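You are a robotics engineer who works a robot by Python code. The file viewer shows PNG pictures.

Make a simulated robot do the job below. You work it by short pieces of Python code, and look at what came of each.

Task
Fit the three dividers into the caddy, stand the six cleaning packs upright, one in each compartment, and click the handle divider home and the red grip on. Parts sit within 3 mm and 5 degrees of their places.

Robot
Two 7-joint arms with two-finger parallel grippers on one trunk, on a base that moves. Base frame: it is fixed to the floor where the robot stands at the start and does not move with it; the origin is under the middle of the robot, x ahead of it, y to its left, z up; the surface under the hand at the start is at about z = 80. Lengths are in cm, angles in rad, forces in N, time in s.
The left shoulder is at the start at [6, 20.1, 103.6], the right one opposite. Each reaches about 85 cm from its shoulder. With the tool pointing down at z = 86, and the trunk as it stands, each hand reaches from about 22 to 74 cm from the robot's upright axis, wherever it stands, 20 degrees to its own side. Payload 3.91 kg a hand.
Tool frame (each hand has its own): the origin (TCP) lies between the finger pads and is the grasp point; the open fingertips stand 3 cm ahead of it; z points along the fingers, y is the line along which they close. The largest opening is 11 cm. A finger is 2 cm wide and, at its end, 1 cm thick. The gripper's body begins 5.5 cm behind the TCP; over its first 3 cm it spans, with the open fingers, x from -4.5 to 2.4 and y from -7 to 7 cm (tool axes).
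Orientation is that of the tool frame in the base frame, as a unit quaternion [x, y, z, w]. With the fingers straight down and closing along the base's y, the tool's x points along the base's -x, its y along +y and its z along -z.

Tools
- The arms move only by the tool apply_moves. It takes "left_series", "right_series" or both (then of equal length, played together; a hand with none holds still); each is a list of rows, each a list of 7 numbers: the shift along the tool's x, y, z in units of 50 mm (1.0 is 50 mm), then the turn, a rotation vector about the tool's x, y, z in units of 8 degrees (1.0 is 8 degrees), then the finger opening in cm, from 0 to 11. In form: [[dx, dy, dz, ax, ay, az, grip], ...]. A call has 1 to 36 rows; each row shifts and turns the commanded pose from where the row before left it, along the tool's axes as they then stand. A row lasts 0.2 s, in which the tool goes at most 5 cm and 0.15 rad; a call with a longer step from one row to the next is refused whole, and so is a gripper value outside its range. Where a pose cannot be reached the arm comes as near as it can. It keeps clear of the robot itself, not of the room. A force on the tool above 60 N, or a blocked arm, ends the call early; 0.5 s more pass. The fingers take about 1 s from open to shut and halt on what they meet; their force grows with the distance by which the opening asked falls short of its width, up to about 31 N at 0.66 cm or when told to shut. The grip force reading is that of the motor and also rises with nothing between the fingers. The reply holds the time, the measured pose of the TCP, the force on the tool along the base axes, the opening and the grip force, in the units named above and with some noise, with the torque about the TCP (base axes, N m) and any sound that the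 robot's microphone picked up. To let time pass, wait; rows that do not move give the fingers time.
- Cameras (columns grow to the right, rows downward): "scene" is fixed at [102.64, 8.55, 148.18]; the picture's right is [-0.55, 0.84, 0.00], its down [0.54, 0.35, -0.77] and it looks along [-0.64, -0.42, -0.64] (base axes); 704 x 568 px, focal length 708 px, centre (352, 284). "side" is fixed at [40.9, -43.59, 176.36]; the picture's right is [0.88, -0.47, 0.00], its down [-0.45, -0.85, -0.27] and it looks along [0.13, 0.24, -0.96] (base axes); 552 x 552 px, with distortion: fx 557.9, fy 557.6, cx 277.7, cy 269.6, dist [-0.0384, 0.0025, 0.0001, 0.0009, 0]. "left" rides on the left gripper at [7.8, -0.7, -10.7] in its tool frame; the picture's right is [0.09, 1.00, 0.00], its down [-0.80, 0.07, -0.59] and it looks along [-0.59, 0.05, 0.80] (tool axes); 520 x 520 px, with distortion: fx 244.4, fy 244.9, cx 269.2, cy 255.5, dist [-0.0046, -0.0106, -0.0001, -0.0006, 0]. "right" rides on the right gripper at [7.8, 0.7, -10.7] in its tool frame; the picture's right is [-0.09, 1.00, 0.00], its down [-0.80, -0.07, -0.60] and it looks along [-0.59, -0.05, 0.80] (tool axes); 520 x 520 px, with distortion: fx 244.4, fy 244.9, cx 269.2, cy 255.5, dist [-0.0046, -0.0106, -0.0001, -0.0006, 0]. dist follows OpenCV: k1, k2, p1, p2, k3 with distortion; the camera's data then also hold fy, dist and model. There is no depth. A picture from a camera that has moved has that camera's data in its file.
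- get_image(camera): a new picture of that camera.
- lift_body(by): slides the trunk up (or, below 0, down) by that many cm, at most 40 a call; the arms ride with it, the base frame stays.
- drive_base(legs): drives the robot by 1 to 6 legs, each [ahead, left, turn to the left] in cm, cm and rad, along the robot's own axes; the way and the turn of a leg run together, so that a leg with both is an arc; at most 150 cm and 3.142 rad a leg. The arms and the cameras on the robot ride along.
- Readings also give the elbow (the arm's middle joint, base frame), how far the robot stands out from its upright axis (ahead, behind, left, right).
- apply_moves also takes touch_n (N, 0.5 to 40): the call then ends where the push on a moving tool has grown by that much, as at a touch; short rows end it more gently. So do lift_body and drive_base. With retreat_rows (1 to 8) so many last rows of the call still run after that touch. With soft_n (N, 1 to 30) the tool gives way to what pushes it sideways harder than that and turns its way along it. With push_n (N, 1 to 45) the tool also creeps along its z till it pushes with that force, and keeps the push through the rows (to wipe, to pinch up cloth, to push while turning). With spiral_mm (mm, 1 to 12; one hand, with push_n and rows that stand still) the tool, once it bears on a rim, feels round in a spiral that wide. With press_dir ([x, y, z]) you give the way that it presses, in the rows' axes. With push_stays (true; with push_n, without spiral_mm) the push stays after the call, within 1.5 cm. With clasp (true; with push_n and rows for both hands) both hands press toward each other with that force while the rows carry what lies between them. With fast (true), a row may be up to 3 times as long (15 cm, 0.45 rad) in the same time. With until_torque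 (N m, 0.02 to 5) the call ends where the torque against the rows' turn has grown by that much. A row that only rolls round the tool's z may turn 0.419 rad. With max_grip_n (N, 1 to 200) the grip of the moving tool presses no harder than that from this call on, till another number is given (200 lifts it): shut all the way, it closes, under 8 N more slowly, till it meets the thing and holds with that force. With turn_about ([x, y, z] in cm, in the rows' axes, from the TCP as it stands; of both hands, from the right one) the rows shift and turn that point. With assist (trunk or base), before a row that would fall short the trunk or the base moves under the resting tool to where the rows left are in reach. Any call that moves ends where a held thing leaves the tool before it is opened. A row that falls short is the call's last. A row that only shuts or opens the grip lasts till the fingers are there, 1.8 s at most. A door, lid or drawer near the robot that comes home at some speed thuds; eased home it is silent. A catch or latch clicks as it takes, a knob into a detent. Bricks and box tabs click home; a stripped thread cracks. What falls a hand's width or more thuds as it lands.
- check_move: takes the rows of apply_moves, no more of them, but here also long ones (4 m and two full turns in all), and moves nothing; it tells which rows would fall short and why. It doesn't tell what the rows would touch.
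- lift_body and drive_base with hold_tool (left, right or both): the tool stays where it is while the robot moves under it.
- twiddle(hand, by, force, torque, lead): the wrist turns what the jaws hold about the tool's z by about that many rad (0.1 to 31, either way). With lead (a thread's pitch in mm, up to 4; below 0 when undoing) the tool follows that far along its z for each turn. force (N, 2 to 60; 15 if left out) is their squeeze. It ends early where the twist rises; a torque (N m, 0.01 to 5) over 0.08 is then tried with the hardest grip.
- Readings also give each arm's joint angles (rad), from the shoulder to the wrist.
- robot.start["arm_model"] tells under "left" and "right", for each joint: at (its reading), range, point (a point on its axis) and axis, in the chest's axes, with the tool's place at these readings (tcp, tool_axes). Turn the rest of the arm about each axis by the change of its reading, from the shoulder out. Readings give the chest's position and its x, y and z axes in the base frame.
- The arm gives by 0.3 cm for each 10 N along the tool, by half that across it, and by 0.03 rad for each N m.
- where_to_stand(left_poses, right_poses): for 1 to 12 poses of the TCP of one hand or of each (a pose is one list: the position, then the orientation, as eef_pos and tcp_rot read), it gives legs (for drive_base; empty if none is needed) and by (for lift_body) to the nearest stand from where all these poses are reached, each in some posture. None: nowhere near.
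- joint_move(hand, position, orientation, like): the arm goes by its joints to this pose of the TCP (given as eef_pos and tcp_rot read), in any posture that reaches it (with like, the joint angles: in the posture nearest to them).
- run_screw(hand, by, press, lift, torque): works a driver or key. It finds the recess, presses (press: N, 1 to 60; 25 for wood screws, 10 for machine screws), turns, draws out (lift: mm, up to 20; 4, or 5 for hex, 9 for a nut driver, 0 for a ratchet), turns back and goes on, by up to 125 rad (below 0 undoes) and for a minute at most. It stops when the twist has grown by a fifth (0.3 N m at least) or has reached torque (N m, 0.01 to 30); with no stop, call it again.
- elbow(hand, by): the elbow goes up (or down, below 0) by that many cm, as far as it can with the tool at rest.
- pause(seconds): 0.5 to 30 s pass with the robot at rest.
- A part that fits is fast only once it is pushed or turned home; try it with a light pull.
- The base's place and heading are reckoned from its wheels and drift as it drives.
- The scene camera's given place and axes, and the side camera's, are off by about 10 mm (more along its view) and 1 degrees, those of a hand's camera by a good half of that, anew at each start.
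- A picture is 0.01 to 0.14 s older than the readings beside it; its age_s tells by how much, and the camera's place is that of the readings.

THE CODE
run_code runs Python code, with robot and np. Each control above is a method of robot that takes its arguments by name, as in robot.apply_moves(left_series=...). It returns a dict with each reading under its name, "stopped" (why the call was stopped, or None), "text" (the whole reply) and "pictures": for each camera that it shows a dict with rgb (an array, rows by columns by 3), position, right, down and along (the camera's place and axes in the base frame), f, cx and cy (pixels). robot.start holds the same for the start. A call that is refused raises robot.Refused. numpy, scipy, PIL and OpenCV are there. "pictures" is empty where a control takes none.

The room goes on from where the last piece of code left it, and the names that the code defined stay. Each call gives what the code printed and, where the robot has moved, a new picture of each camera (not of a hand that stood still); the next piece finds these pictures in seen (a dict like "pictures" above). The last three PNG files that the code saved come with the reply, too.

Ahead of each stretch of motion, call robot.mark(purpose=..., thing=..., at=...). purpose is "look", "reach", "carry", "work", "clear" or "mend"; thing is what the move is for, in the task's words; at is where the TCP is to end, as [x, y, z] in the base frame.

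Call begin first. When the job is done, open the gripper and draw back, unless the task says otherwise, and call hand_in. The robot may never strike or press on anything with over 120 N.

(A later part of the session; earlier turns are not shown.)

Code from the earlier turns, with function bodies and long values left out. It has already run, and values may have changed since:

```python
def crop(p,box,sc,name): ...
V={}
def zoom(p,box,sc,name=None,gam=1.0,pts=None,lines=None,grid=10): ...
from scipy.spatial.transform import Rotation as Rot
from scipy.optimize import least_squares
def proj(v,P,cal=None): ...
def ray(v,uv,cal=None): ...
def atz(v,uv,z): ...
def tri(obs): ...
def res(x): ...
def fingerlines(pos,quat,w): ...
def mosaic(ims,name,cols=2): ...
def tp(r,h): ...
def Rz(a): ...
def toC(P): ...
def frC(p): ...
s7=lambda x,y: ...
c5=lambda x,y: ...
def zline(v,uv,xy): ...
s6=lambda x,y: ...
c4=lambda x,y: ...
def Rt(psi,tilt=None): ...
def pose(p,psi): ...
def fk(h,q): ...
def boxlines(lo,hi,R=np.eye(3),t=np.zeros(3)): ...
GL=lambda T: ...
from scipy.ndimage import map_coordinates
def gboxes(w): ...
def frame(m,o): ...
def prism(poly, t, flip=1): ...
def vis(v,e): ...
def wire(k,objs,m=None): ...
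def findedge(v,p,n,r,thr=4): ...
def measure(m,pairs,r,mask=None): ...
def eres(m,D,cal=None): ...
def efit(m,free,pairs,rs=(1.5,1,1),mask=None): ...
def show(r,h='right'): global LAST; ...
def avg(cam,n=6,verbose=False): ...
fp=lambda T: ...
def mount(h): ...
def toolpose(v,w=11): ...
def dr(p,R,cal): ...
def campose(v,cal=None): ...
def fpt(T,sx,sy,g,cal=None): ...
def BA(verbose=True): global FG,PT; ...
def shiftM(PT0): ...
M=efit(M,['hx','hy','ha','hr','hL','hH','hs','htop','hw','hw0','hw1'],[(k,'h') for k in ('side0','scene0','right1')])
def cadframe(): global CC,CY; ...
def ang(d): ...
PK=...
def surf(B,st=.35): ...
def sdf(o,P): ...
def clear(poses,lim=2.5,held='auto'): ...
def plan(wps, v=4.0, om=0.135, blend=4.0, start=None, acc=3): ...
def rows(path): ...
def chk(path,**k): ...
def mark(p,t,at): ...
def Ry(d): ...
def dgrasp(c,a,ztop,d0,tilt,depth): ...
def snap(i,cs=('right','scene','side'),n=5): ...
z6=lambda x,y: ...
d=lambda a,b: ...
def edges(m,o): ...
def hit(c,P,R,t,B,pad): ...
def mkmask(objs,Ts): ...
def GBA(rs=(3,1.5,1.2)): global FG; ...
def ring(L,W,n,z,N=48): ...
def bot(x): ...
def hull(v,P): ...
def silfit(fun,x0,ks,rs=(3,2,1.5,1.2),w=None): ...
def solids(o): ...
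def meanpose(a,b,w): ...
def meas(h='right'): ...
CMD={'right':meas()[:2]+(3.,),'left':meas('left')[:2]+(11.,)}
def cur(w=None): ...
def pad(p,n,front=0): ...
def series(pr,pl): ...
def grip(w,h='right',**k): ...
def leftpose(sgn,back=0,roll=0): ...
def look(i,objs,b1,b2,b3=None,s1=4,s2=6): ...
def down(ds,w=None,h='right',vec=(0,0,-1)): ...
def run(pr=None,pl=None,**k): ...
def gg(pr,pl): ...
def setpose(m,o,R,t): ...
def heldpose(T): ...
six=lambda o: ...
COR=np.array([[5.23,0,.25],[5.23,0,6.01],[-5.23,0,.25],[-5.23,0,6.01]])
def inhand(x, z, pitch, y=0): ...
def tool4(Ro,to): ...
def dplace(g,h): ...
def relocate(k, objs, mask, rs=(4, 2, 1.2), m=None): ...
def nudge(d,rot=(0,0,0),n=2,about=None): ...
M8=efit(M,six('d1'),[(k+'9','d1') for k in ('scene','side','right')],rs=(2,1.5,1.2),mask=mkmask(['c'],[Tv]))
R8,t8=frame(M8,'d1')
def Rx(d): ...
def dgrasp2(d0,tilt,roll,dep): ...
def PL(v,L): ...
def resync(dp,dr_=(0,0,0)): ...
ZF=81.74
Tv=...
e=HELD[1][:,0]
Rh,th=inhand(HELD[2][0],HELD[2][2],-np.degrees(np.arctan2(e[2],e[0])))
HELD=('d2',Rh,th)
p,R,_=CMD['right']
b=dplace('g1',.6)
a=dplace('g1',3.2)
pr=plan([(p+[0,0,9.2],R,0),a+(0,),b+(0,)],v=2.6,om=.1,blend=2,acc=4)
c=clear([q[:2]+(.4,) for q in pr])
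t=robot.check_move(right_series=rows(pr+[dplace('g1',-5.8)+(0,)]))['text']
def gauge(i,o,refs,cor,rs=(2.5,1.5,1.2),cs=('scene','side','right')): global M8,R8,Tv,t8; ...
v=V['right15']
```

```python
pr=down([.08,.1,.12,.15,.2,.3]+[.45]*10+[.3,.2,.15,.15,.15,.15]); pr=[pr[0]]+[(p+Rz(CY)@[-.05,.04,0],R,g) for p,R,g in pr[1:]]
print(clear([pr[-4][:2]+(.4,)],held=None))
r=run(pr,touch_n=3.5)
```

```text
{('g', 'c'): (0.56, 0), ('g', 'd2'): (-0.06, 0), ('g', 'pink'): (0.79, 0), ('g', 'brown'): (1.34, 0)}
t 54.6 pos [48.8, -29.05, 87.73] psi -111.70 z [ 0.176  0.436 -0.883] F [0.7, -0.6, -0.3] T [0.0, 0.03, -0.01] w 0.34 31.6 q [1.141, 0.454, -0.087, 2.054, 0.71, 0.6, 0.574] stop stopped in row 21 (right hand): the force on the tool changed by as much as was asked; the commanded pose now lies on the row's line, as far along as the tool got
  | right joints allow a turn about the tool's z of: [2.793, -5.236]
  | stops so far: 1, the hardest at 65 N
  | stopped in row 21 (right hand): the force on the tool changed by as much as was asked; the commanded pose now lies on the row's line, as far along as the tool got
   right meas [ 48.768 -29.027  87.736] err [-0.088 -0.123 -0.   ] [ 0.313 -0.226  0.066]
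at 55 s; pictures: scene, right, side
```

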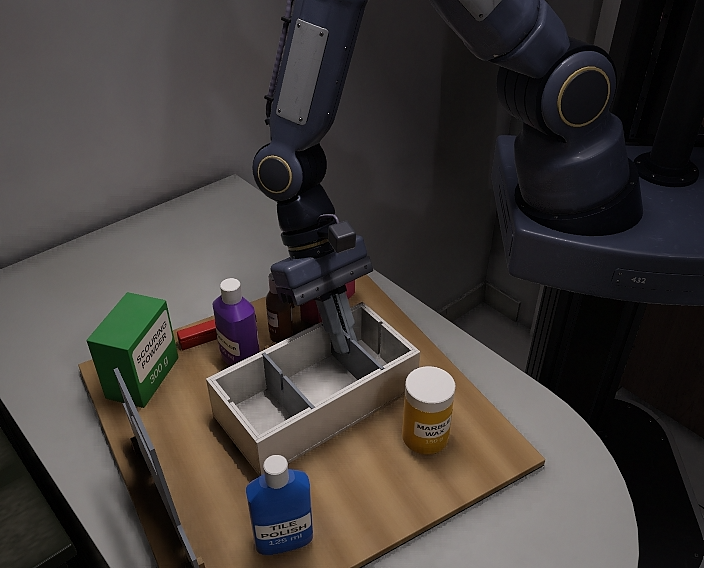

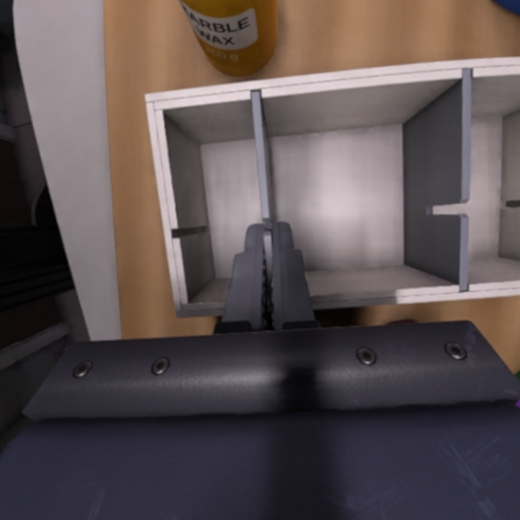

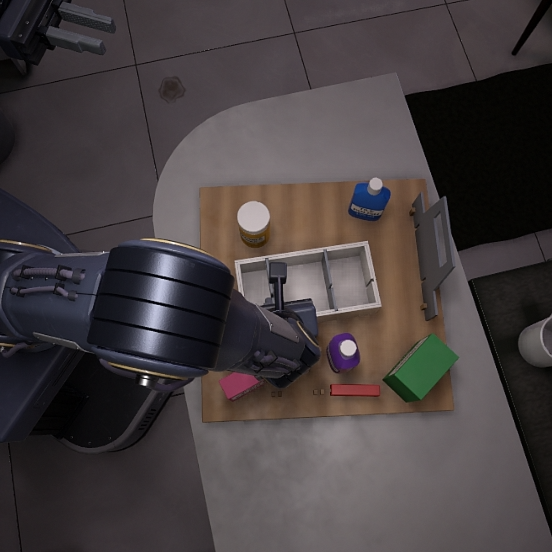

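```python
setpose(M,'d2',Rz(CY+np.pi/2),frC([M['g1'],0,ZF-.25])); HELD=None
snap(16,cs=('right',)); Tr=meas(); Tv=relocate('right16',['c'],mkmask(['c','d1','d2'],[Tr]))
resync([-.08,-.06,0],[.2,-.05,.1])
Rhh,thh=frame(M,'h'); Rg=Rhh@np.diag([-1.,1,-1]); pg=thh+Rhh@[0,0,M['hH']-1.0]; print(pg,Rg[:,2])
p,R,_=CMD['right']
pr=plan([(p+[0,0,10],R,2.2),(pg+[0,0,9],Rg,3.),(pg-Rg[:,2]*5.2,Rg,3.)],start=(p,R,2.2),v=3.2,om=.1,blend=3.5,acc=4)
c=clear(pr); print(len(pr),c); t=robot.check_move(right_series=rows(pr+[(pg,Rg,3),(pg+[0,0,13],Rg,3)]))['text']; print(t)
if t=='every row is in reach' and min(v[0] for v in c.values())>.4:
    mark('clear','second cross divider',p+[0,0,8]); grip(2.2)
    mark('reach','handle divider',pg); run(pr); snap(17)
    Tr=meas(); Tv=relocate('right17',['c','h'],mkmask(['c','d1','d2','h']+list(PK),[Tr])); print(Tv[0]-CMD['right'][0],np.degrees(Rot.from_matrix(Tv[1]@CMD['right'][1].T).as_rotvec()))
    look(17,['c','d1','d2','h'],(0,0,400,340),(90,290,430,568),None,3,4)
```

```text
reloc [0.02  0.026 0.02 ] [ 0.017 -0.034  0.027] [0.15]
[ 76.483 -33.684  96.308] [-0.028  0.015 -0.999]
17 {('g', 'c'): (0.58, 0), ('g', 'd2'): (0.88, 0), ('g', 'pink'): (0.79, 0), ('g', 'brown'): (1.33, 0), ('g', 'h'): (1.77, 16)}
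every row is in reach
t 55.5 pos [48.92, -29.01, 87.79] psi -111.51 z [ 0.172  0.437 -0.883] F [0.7, 0.2, 0.5] T [0.03, -0.01, -0.01] w 2.22 0.1 q [1.141, 0.454, -0.091, 2.053, 0.709, 0.604, 0.578] stop None
  | right_mean force: [-0.14, 0.1, -0.11]
  | right joints allow a turn about the tool's z of: [2.793, -5.236]
  | stops so far: 1, the hardest at 65 N
   right meas [ 48.819 -29.074  87.829] err [ 0.043 -0.11   0.092] [ 0.076 -0.053  0.103]
t 59.2 pos [76.76, -33.74, 101.5] psi -117.58 z [-0.024  0.016 -1.   ] F [0.5, 0.6, 0.4] T [-0.03, 0.0, 0.04] w 2.81 0.0 q [0.616, 0.81, -0.293, 0.742, -0.026, 1.384, 1.761] stop None
  | right joints allow a turn about the tool's z of: [1.396, -5.061]
  | stops so far: 1, the hardest at 65 N
   right meas [ 76.752 -33.74  101.521] err [0.123 0.02  0.015] [-0.008 -0.229 -0.043]
reloc [ 0.031  0.057 -0.063] [ 0.069  0.075 -0.016] [0.19, 0.41]
[ 0.13   0.091 -0.029] [-0.027 -0.137 -0.065]
at 59 s; pictures: scene, right, left, side, a.png, b.png
```

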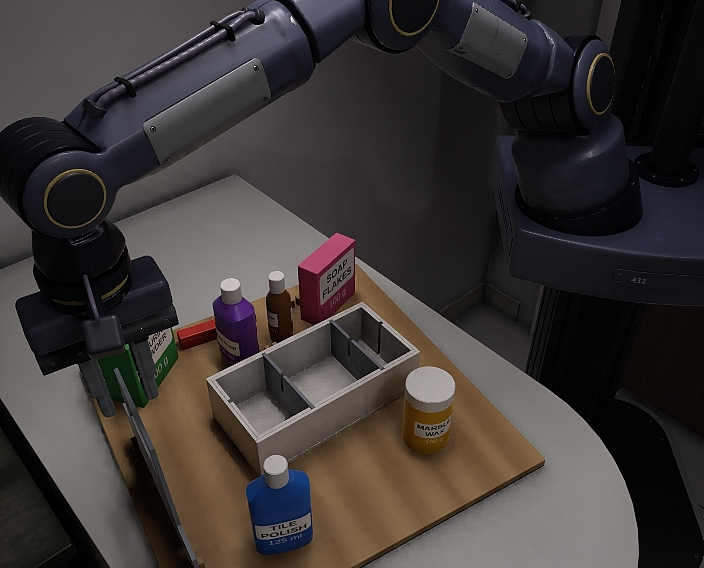

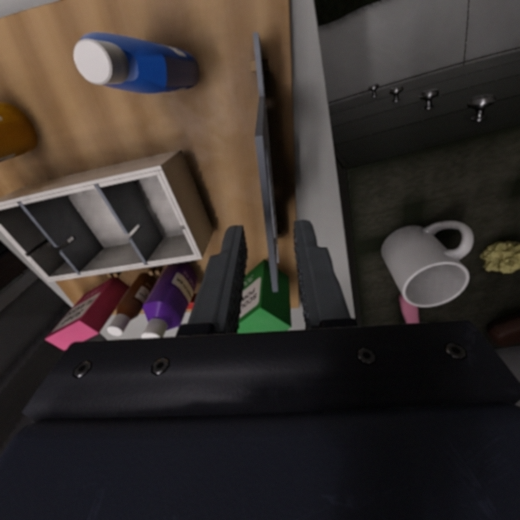

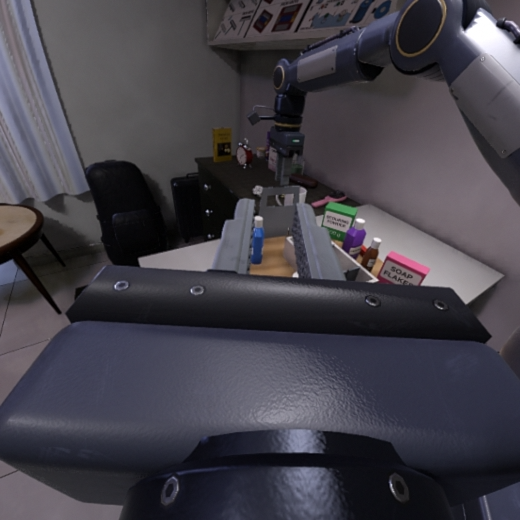

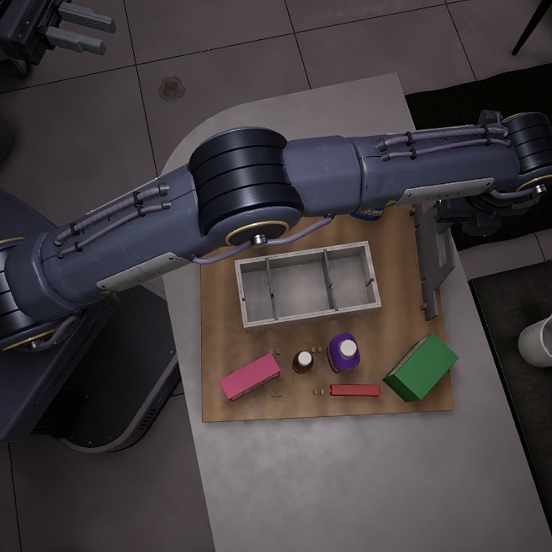

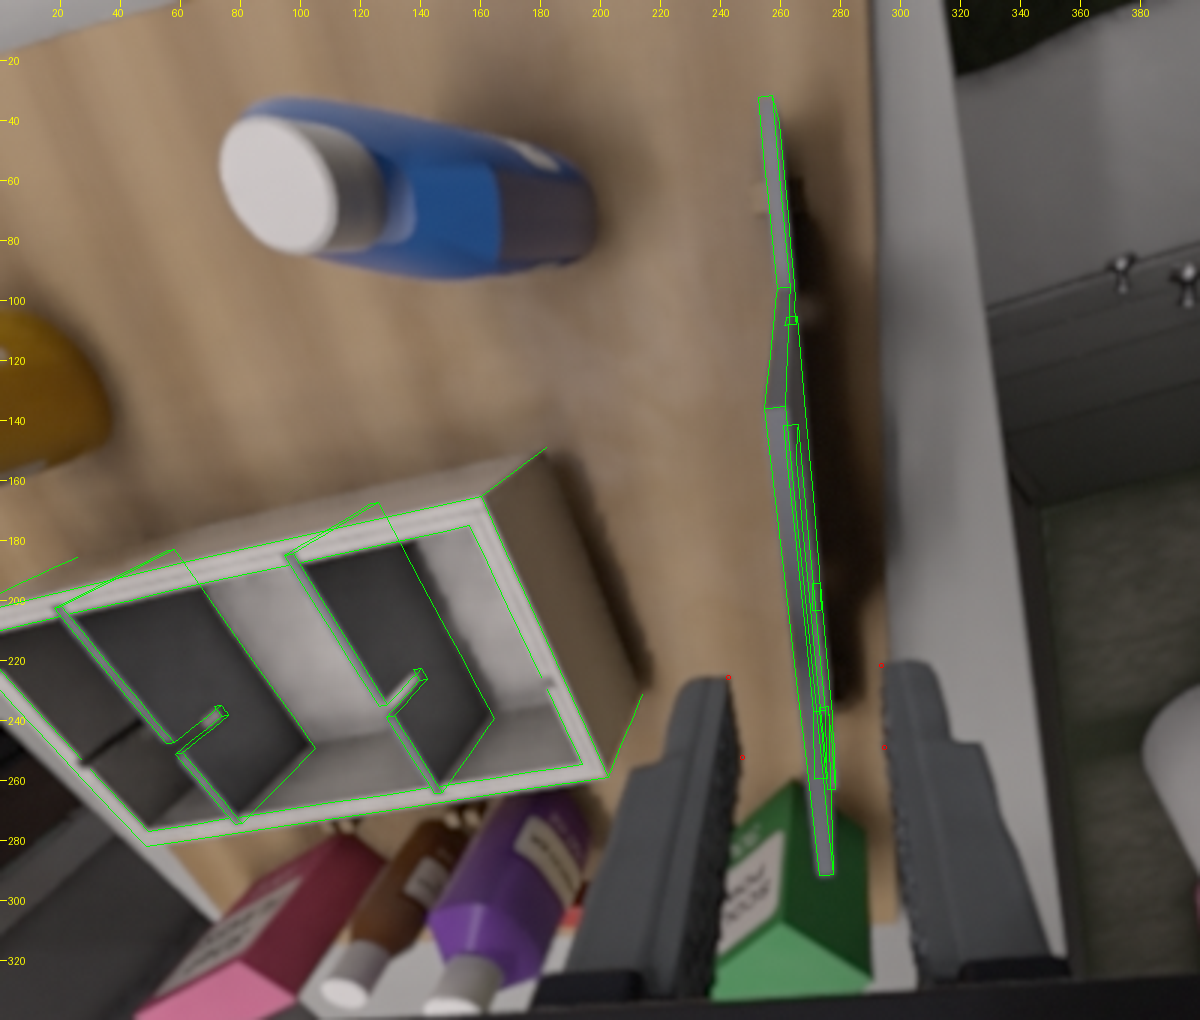

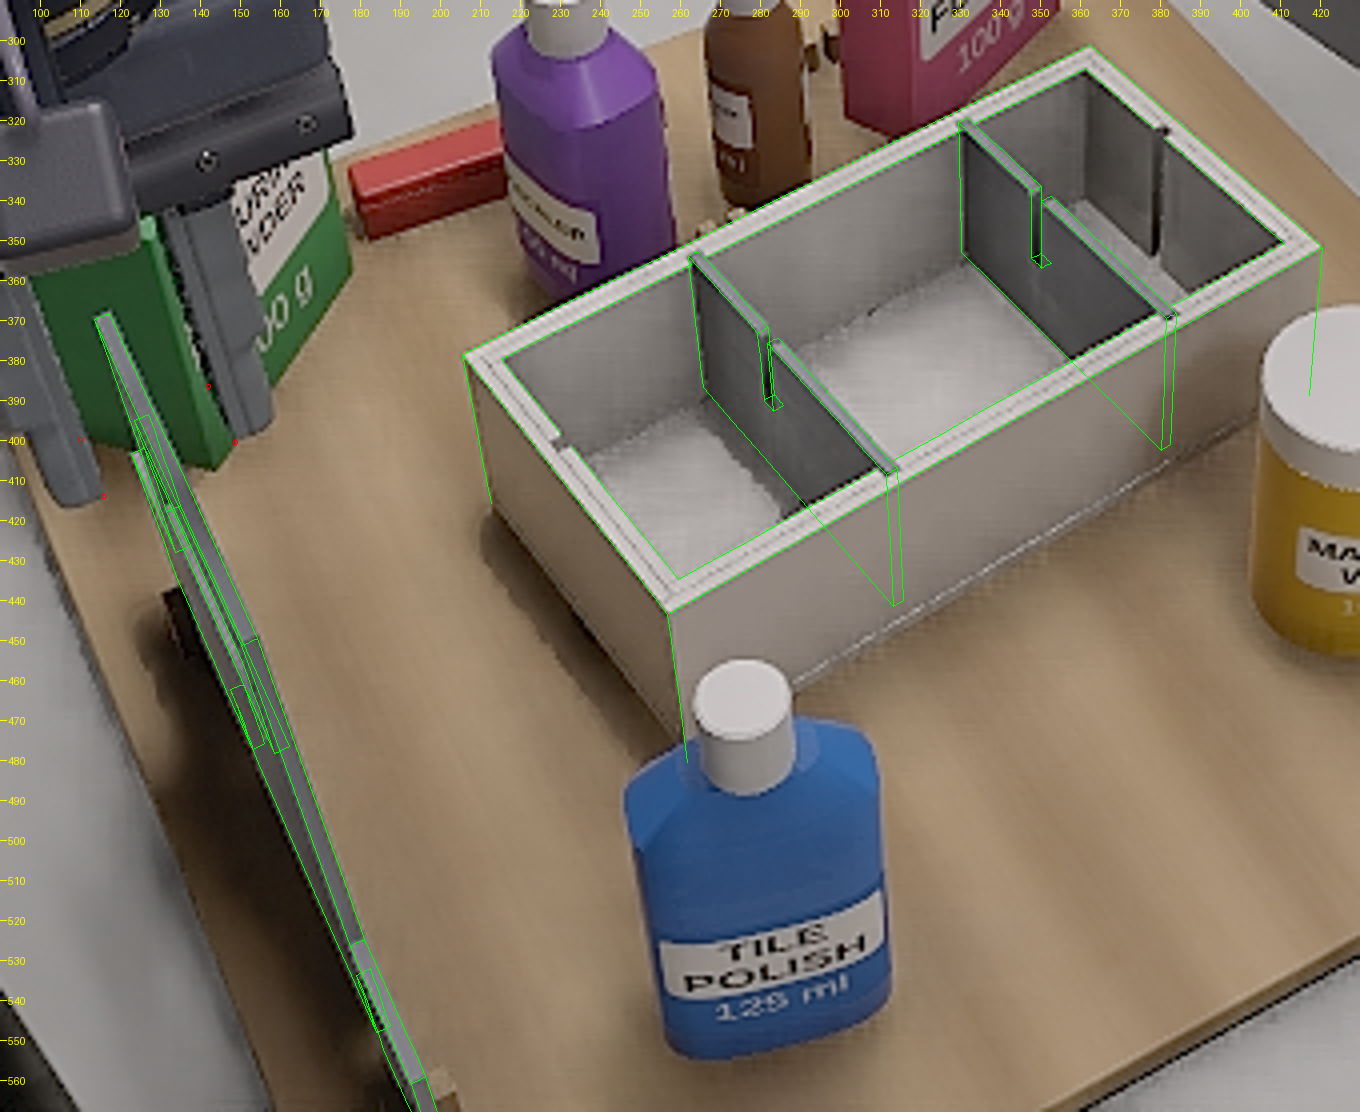

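```python
resync([.12,.06,0],[0,-.15,-.05])
r=run(plan([(pg,Rg,1.8)],v=1.4)); r=grip(0.); snap(18)
Tr=meas(); Tv=relocate('right18',['c','d1'],mkmask(['c','d1','d2','h']+list(PK),[Tr])); print(Tv[0]-CMD['right'][0],np.degrees(Rot.from_matrix(Tv[1]@CMD['right'][1].T).as_rotvec()))
HC=np.array([[10.87,0,.25],[-10.87,0,.25],[5.61,0,16.38],[-5.61,0,16.38]])
M1=efit(M,['hx','hy','ha','hr'],[(k+'18','h') for k in ('scene','side','right')],rs=(2,1.5,1.2),mask=mkmask(['h'],[Tv]))
Rhh,thh=frame(M1,'h'); print((HC@Rhh.T+thh-Tv[0])@Tv[1])
zoom(V['right18'],(0,0,400,340),3,'a.png',gam=.7,lines=wire('right18',['c','d1','h'],M1),grid=20)
```

```text
t 61.0 pos [76.55, -33.81, 96.25] psi -117.58 z [-0.028  0.016 -0.999] F [0.2, 0.1, -0.8] T [0.0, 0.02, 0.01] w 1.83 0.0 q [0.637, 0.859, -0.293, 0.812, -0.014, 1.267, 1.752] stop None
  | right joints allow a turn about the tool's z of: [1.396, -5.061]
  | stops so far: 1, the hardest at 65 N
   right meas [ 76.466 -33.787  96.266] err [-0.017 -0.103 -0.042] [-0.006  0.047  0.017]
t 61.7 pos [76.59, -33.85, 96.29] psi -117.48 z [-0.031  0.016 -0.999] F [-0.2, -0.3, -0.3] T [0.01, -0.03, 0.01] w 0.33 31.1 q [0.637, 0.86, -0.293, 0.806, -0.014, 1.272, 1.752] stop None
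  | right_mean force: [-0.25, 0.27, -0.05]
  | right joints allow a turn about the tool's z of: [1.396, -5.061]
  | stops so far: 1, the hardest at 65 N
   right meas [ 76.505 -33.826  96.303] err [ 0.021 -0.142 -0.005] [0.021 0.162 0.068]
reloc [0.016 0.045 0.027] [-0.006 -0.062 -0.017] [0.18, 0.21]
[-0.039 -0.073  0.031] [-0.061  0.096  0.057]
{'hx': 76.109, 'hy': -33.472, 'ha': -117.567, 'hr': -1.738}
[('scene18', 'h', 118, 0.16), ('side18', 'h', 82, 0.25), ('right18', 'h', 145, 0.18)]
[[-10.746   0.058  15.178]
 [ 10.994   0.087  15.139]
 [ -5.514   0.028  -0.962]
 [  5.706   0.043  -0.981]]
at 62 s; pictures: scene, right, side, a.png
```

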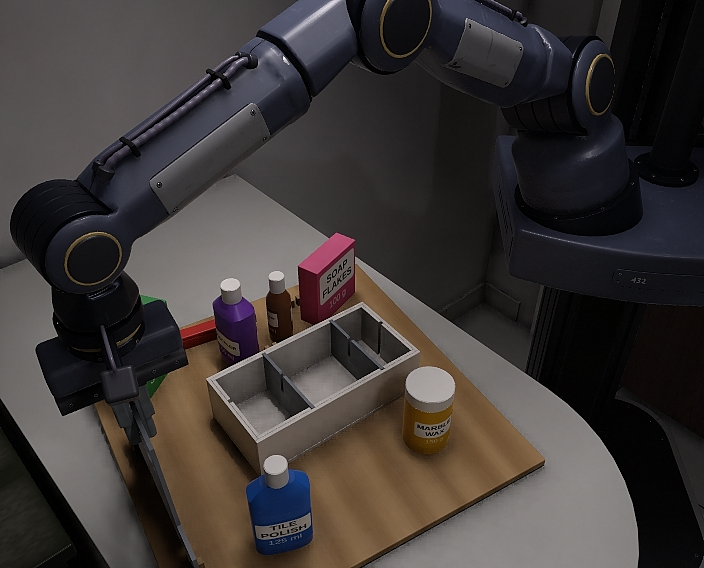

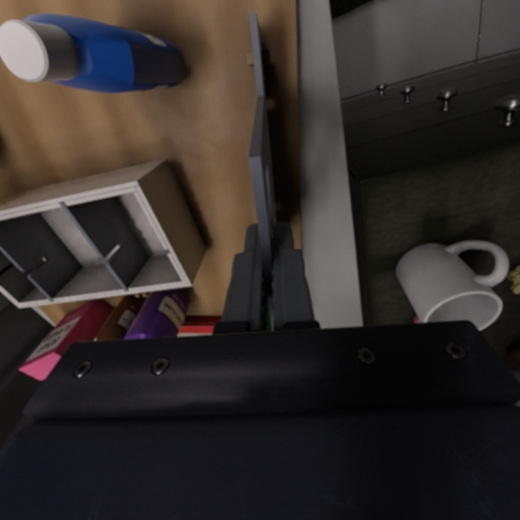

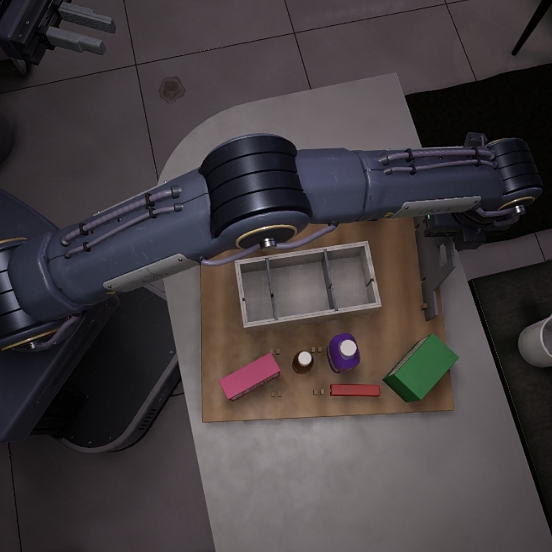

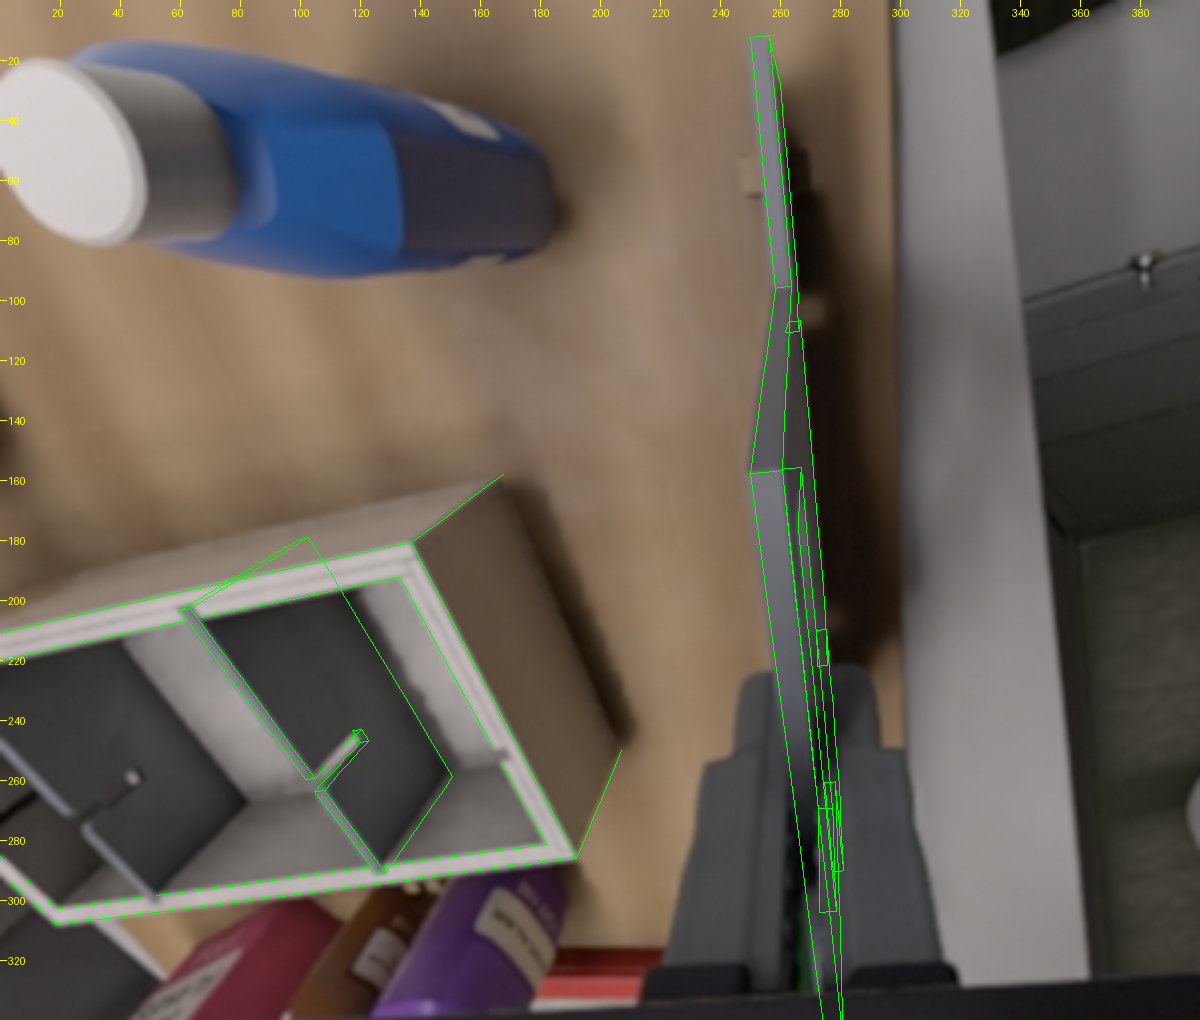

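```python
resync([-.02,-.09,0],[0,.1,.05])
HELD=('h',Ry(.1)@np.diag([-1.,1,-1]),np.array([.124,0.02,15.41])); print(HC@HELD[1].T+HELD[2])
def hplace(h): return tool4(Rz(CY),frC([0,M['gh'],M['cz']+h-.25]))
p,R,_=CMD['right']; a=hplace(7.5); b=hplace(.7)
pr=plan([(p-R[:,2]*14,R,0),a+(0,),b+(0,)],v=2.6,om=.125,blend=3,acc=4)
c=clear([q[:2]+(.4,) for q in pr]); print(len(pr),c); t=robot.check_move(right_series=rows(pr))['text']; print(t)
if t=='every row is in reach' and min(v[0] for v in c.values())>.5:
    mark('carry','handle divider',hplace(-5.75)[0]); run(pr); snap(19); gauge(19,'h',['c','d1','d2'],HC)
    look(19,['c','d1','d2','h'],(180,0,380,260),(200,250,430,450),(225,220,395,340),4,5)
```

```text
[[-10.746   0.02   15.179]
 [ 10.994   0.02   15.141]
 [ -5.515   0.02   -0.96 ]
 [  5.705   0.02   -0.98 ]]
25 {('held', 'blue'): (1.54, 10), ('held', 'c'): (0.67, 24), ('held', 'd1'): (0.65, 24), ('held', 'd2'): (0.65, 24)}
every row is in reach
t 67.0 pos [55.16, -29.08, 103.32] psi -21.32 z [ 0.005 -0.005 -1.   ] F [0.2, -0.7, 0.0] T [0.02, 0.01, 0.0] w 0.33 31.4 q [0.611, 0.127, -0.138, 1.854, -0.298, 0.934, 0.279] stop None
  | right joints allow a turn about the tool's z of: [2.793, -3.316]
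  | stops so far: 1, the hardest at 65 N
   right meas [ 55.248 -29.107 103.292] err [ 0.067  0.06  -0.048] [-0.261 -0.196  0.019]
reloc [ 0.112 -0.001  0.071] [ 0.    -0.019 -0.005] [0.07, 0.74, 0.17]
tool [ 55.45  -29.137 103.337] [ 0.269  0.031 -0.003] [-0.27  -0.21   0.013]
{'hx': 55.313, 'hy': -29.127, 'hz': 87.833, 'ha': -21.366, 'hp': -0.297, 'hr': -0.268}
[('scene19', 'h', 190, 0.43), ('side19', 'h', 73, 0.33), ('right19', 'h', 177, 0.25)]
[[ 11.073  -1.049  88.139  11.187  -1.027  88.232]
 [-10.666  -1.038  88.027 -10.553  -1.032  88.121]
 [  5.73   -0.971 104.242   5.845  -0.979 104.335]
 [ -5.49   -0.965 104.184  -5.375  -0.982 104.277]]
at 67 s; pictures: scene, right, left, side, a.png, b.png, c.png
```

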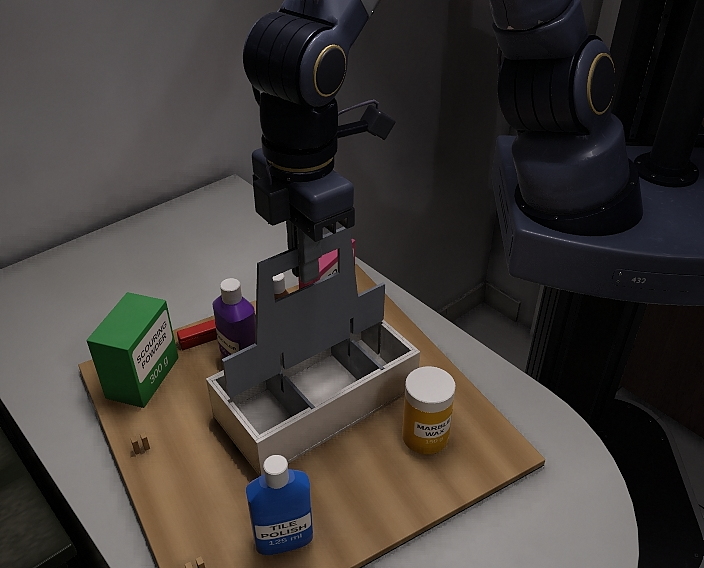

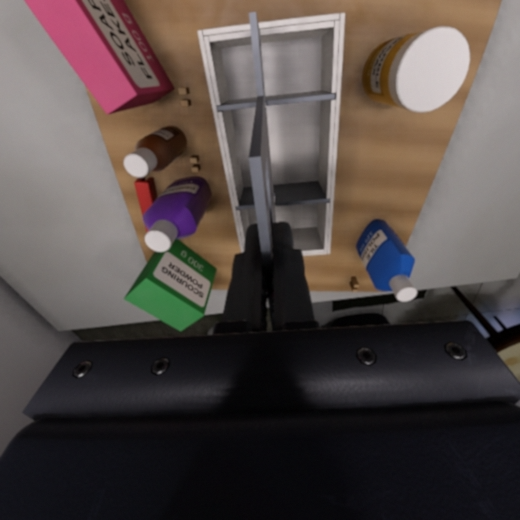

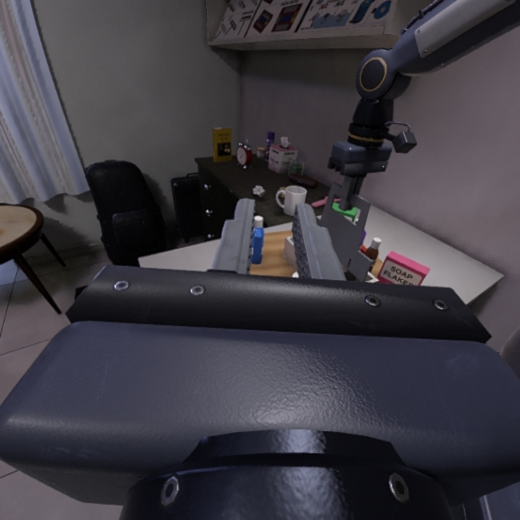

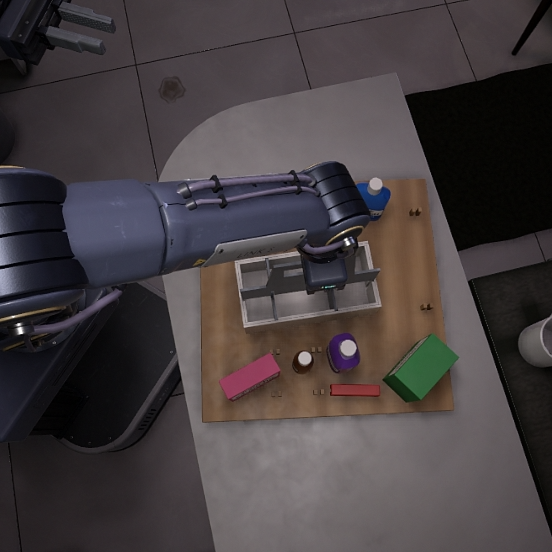

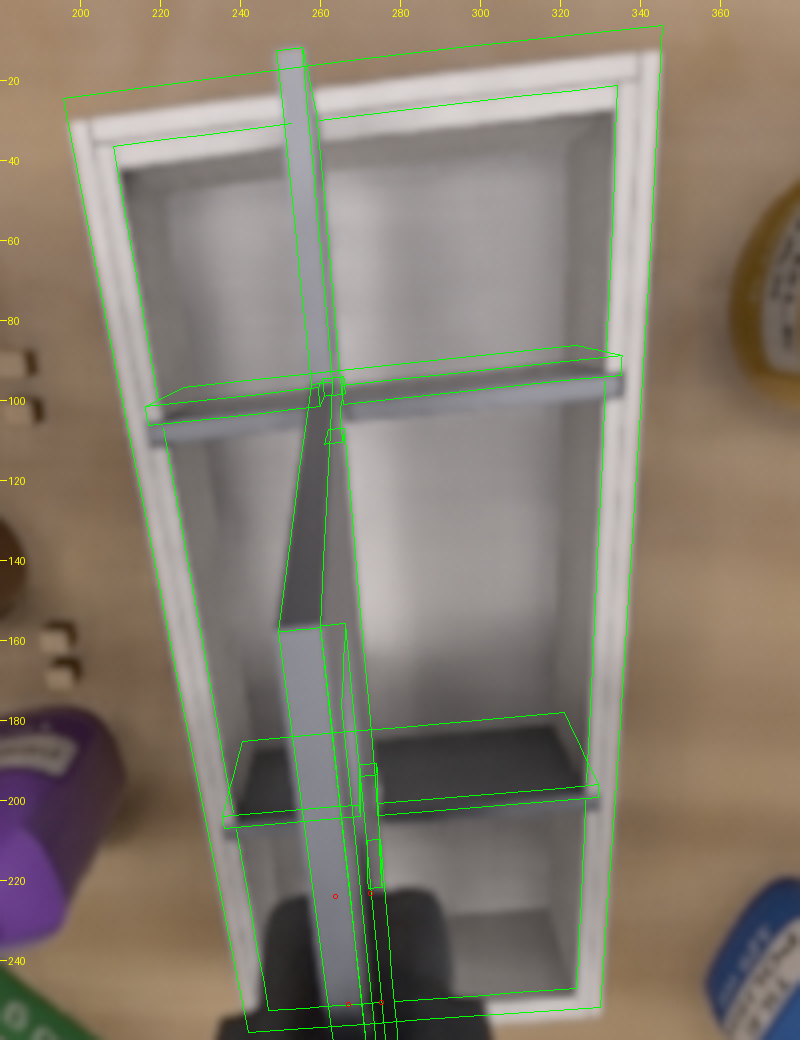

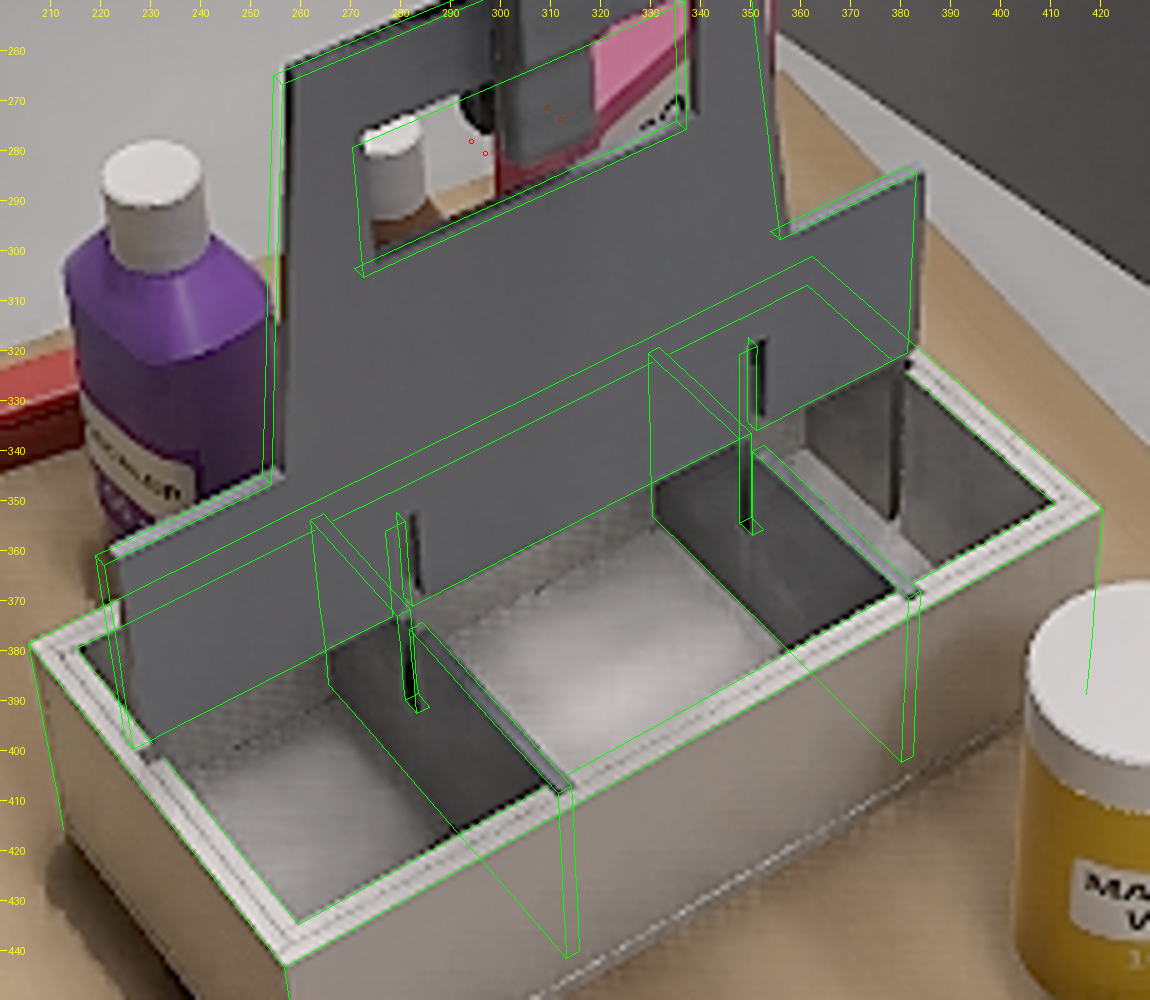

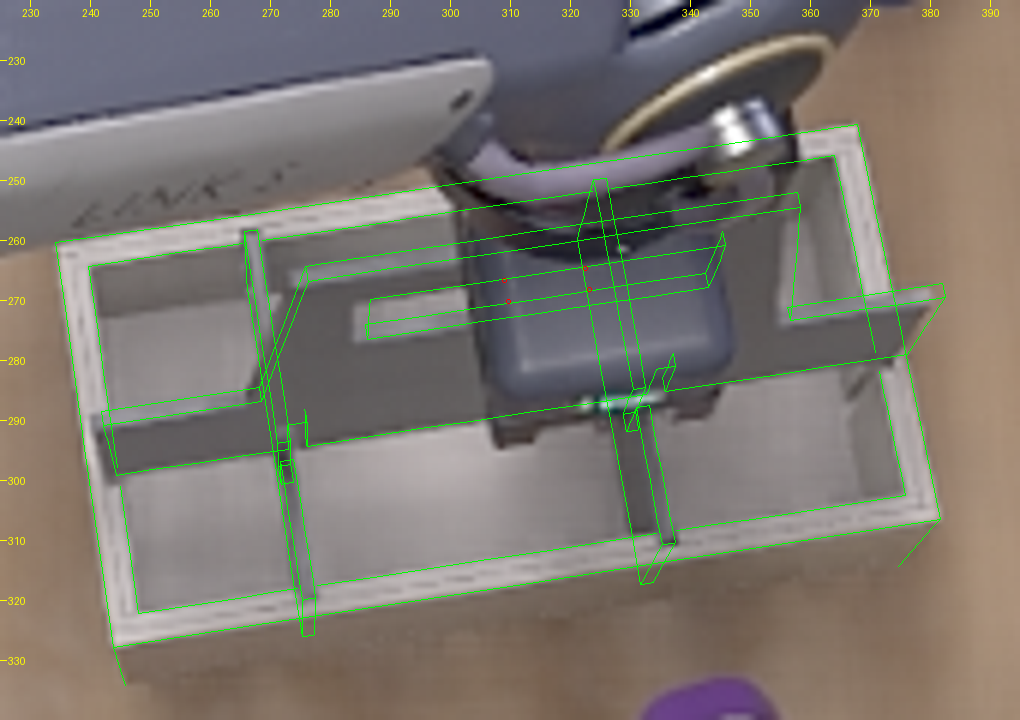

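```python
def relocate(k,objs,mask,rs=(2.5,1.5,1.2),m=None):
    m=m or M; v=V[k]; campose(v)
    if 'p0' not in v: v['p0'],v['R0']=v['position'].copy(),v['_R'].copy()
    def setx(x):
        v['position']=v['p0']+x[:3]; v['_R']=Rot.from_rotvec(x[3:]).as_matrix()@v['R0']; v['right'],v['down'],v['along']=v['_R'].T
    x=np.zeros(6); setx(x)
    P=[];N=[]
    for o in objs:
        for e in edges(m,o):
            if not vis(v,e): continue
            a,b=proj(v,e[0]),proj(v,e[1]); l=np.linalg.norm(b-a)
            if l<4 or l>900: continue
            for t in np.linspace(.1,.9,max(2,int(l/6))):
                Q=e[0]*(1-t)+e[1]*t; p=proj(v,Q)
                if 8<min(p) and max(p)<512 and mask(k,o,p,Q): P.append(Q); N.append([(a[1]-b[1])/l,(b[0]-a[0])/l])
    P=np.array(P);N=np.array(N); G=v['fl'].mean(2); smp=lambda q:map_coordinates(G,[q[:,1]-.5,q[:,0]-.5],order=1,mode='nearest')
    g=np.arange(-.42,.43,.06); best=(-1,None)
    for dx in g:
        for dy in g:
            for dz in (-.24,-.12,0,.12,.24):
                q=proj(v,P-[dx,dy,dz]); sc=np.sqrt(abs(smp(q+N)-smp(q-N))).mean()
                if sc>best[0]: best=(sc,(dx,dy,dz))
    x[:3]=best[1]
    for r_ in rs:
        setx(x); D=measure(m,[(k,o) for o in objs],r_,mask)
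        def f(x):
            setx(x); e=np.concatenate(eres(m,D))/(.3*max(1,r_-1)); return np.r_[np.sign(e)*np.sqrt(np.log1p(e*e))*.5,x[:3]/.15,x[3:]/.002]
        x=least_squares(f,x,x_scale='jac').x
    setx(x); print('reloc',x[:3],np.degrees(x[3:]),[round(float(np.median(abs(e))),2) for e in eres(m,D)])
    return toolpose(v,v.get('w',11))
gauge(19,'h',['c','d1','d2'],HC)
M.update({k:M8[k] for k in six('h')})
look(19,['c','d1','d2','h'],(180,0,380,260),(200,250,430,450),(225,220,395,340),4,5)
```

```text
reloc [-0.198  0.115  0.083] [ 0.019  0.007 -0.003] [0.09, 0.41, 0.15]
tool [ 55.136 -29.017 103.345] [-0.045  0.151  0.005] [-0.251 -0.183  0.015]
{'hx': 55.125, 'hy': -29.056, 'hz': 87.841, 'ha': -21.421, 'hp': -0.353, 'hr': -0.227}
[('scene19', 'h', 228, 0.3), ('side19', 'h', 84, 0.26), ('right19', 'h', 185, 0.29)]
[[ 10.872  -1.062  88.158  10.843  -1.027  88.234]
 [-10.868  -1.03   88.024 -10.897  -1.033  88.135]
 [  5.513  -0.99  104.255   5.509  -0.982 104.34 ]
 [ -5.707  -0.974 104.186  -5.711  -0.985 104.289]]
at 67 s; pictures: a.png, b.png, c.png
```

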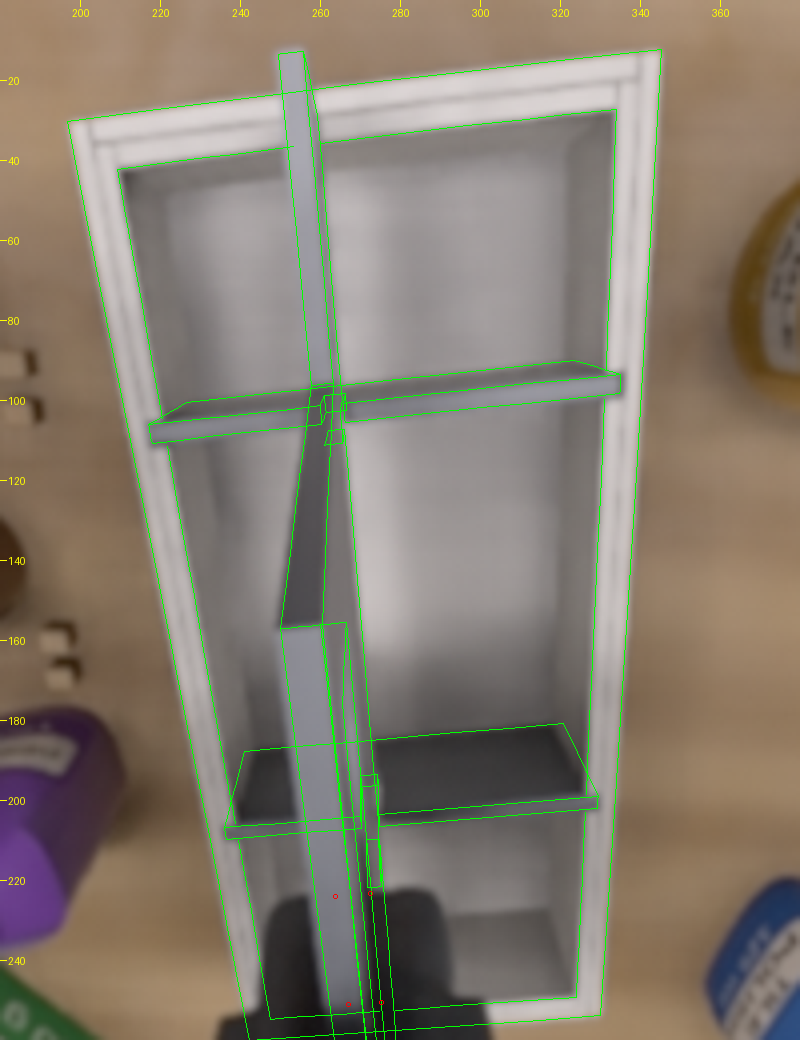

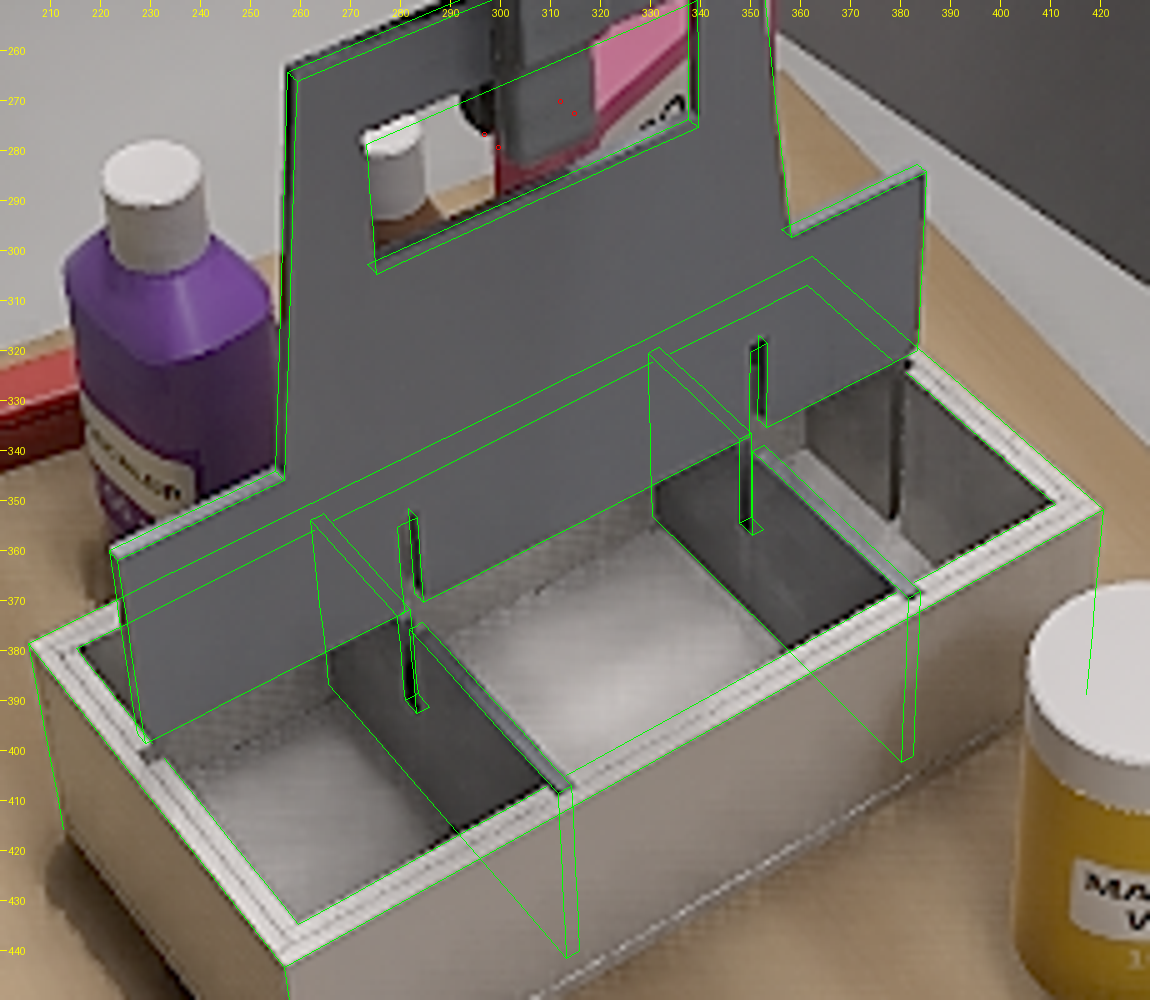

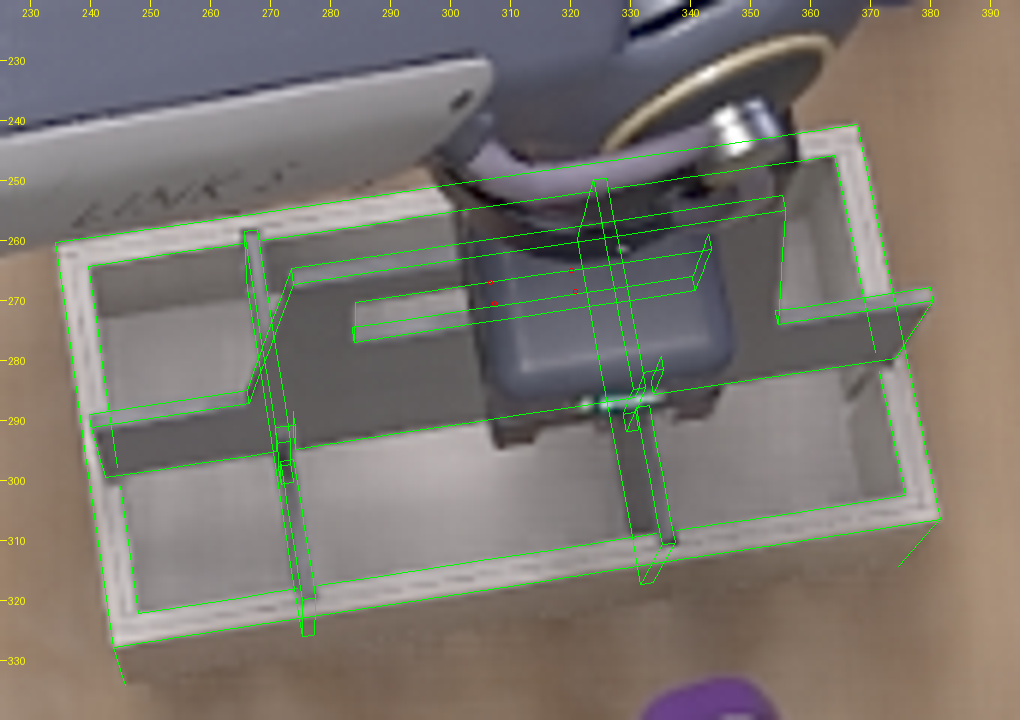

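```python
CMD['right']=(Tv[0],Tv[1],0.)
r=run(nudge([.01,-.065,-.4],[.2,.28,.03],about=t8+[0,0,.25])); snap(20); gauge(20,'h',['c','d1','d2'],HC)
```

```text
t 67.7 pos [55.19, -29.26, 102.84] psi -21.32 z [ 0.     0.002 -1.   ] F [-0.5, 0.3, -1.0] T [0.0, 0.0, 0.0] w 0.33 30.7 q [0.62, 0.14, -0.14, 1.848, -0.286, 0.93, 0.262] stop None
  | right joints allow a turn about the tool's z of: [2.793, -3.316]
  | stops so far: 1, the hardest at 65 N
   right meas [ 55.216 -29.301 102.869] err [ 0.044 -0.144 -0.076] [ 0.137  0.086 -0.005]
reloc [-0.128  0.162  0.144] [ 0.024 -0.    -0.014] [0.09, 0.36, 0.18]
tool [ 55.114 -29.178 103.041] [-0.058 -0.02   0.096] [ 0.187  0.104 -0.   ]
{'hx': 55.018, 'hy': -29.088, 'hz': 87.541, 'ha': -21.311, 'hp': 0.106, 'hr': 0.075}
[('scene20', 'h', 227, 0.27), ('side20', 'h', 82, 0.26), ('right20', 'h', 185, 0.26)]
[[ 10.787  -1.111  87.771  10.763  -1.091  87.847]
 [-10.953  -1.12   87.811 -10.977  -1.108  87.916]
 [  5.557  -1.134 103.91    5.554  -1.143 103.994]
 [ -5.663  -1.139 103.931  -5.666  -1.152 104.029]]
at 68 s; pictures: scene, right, side
```

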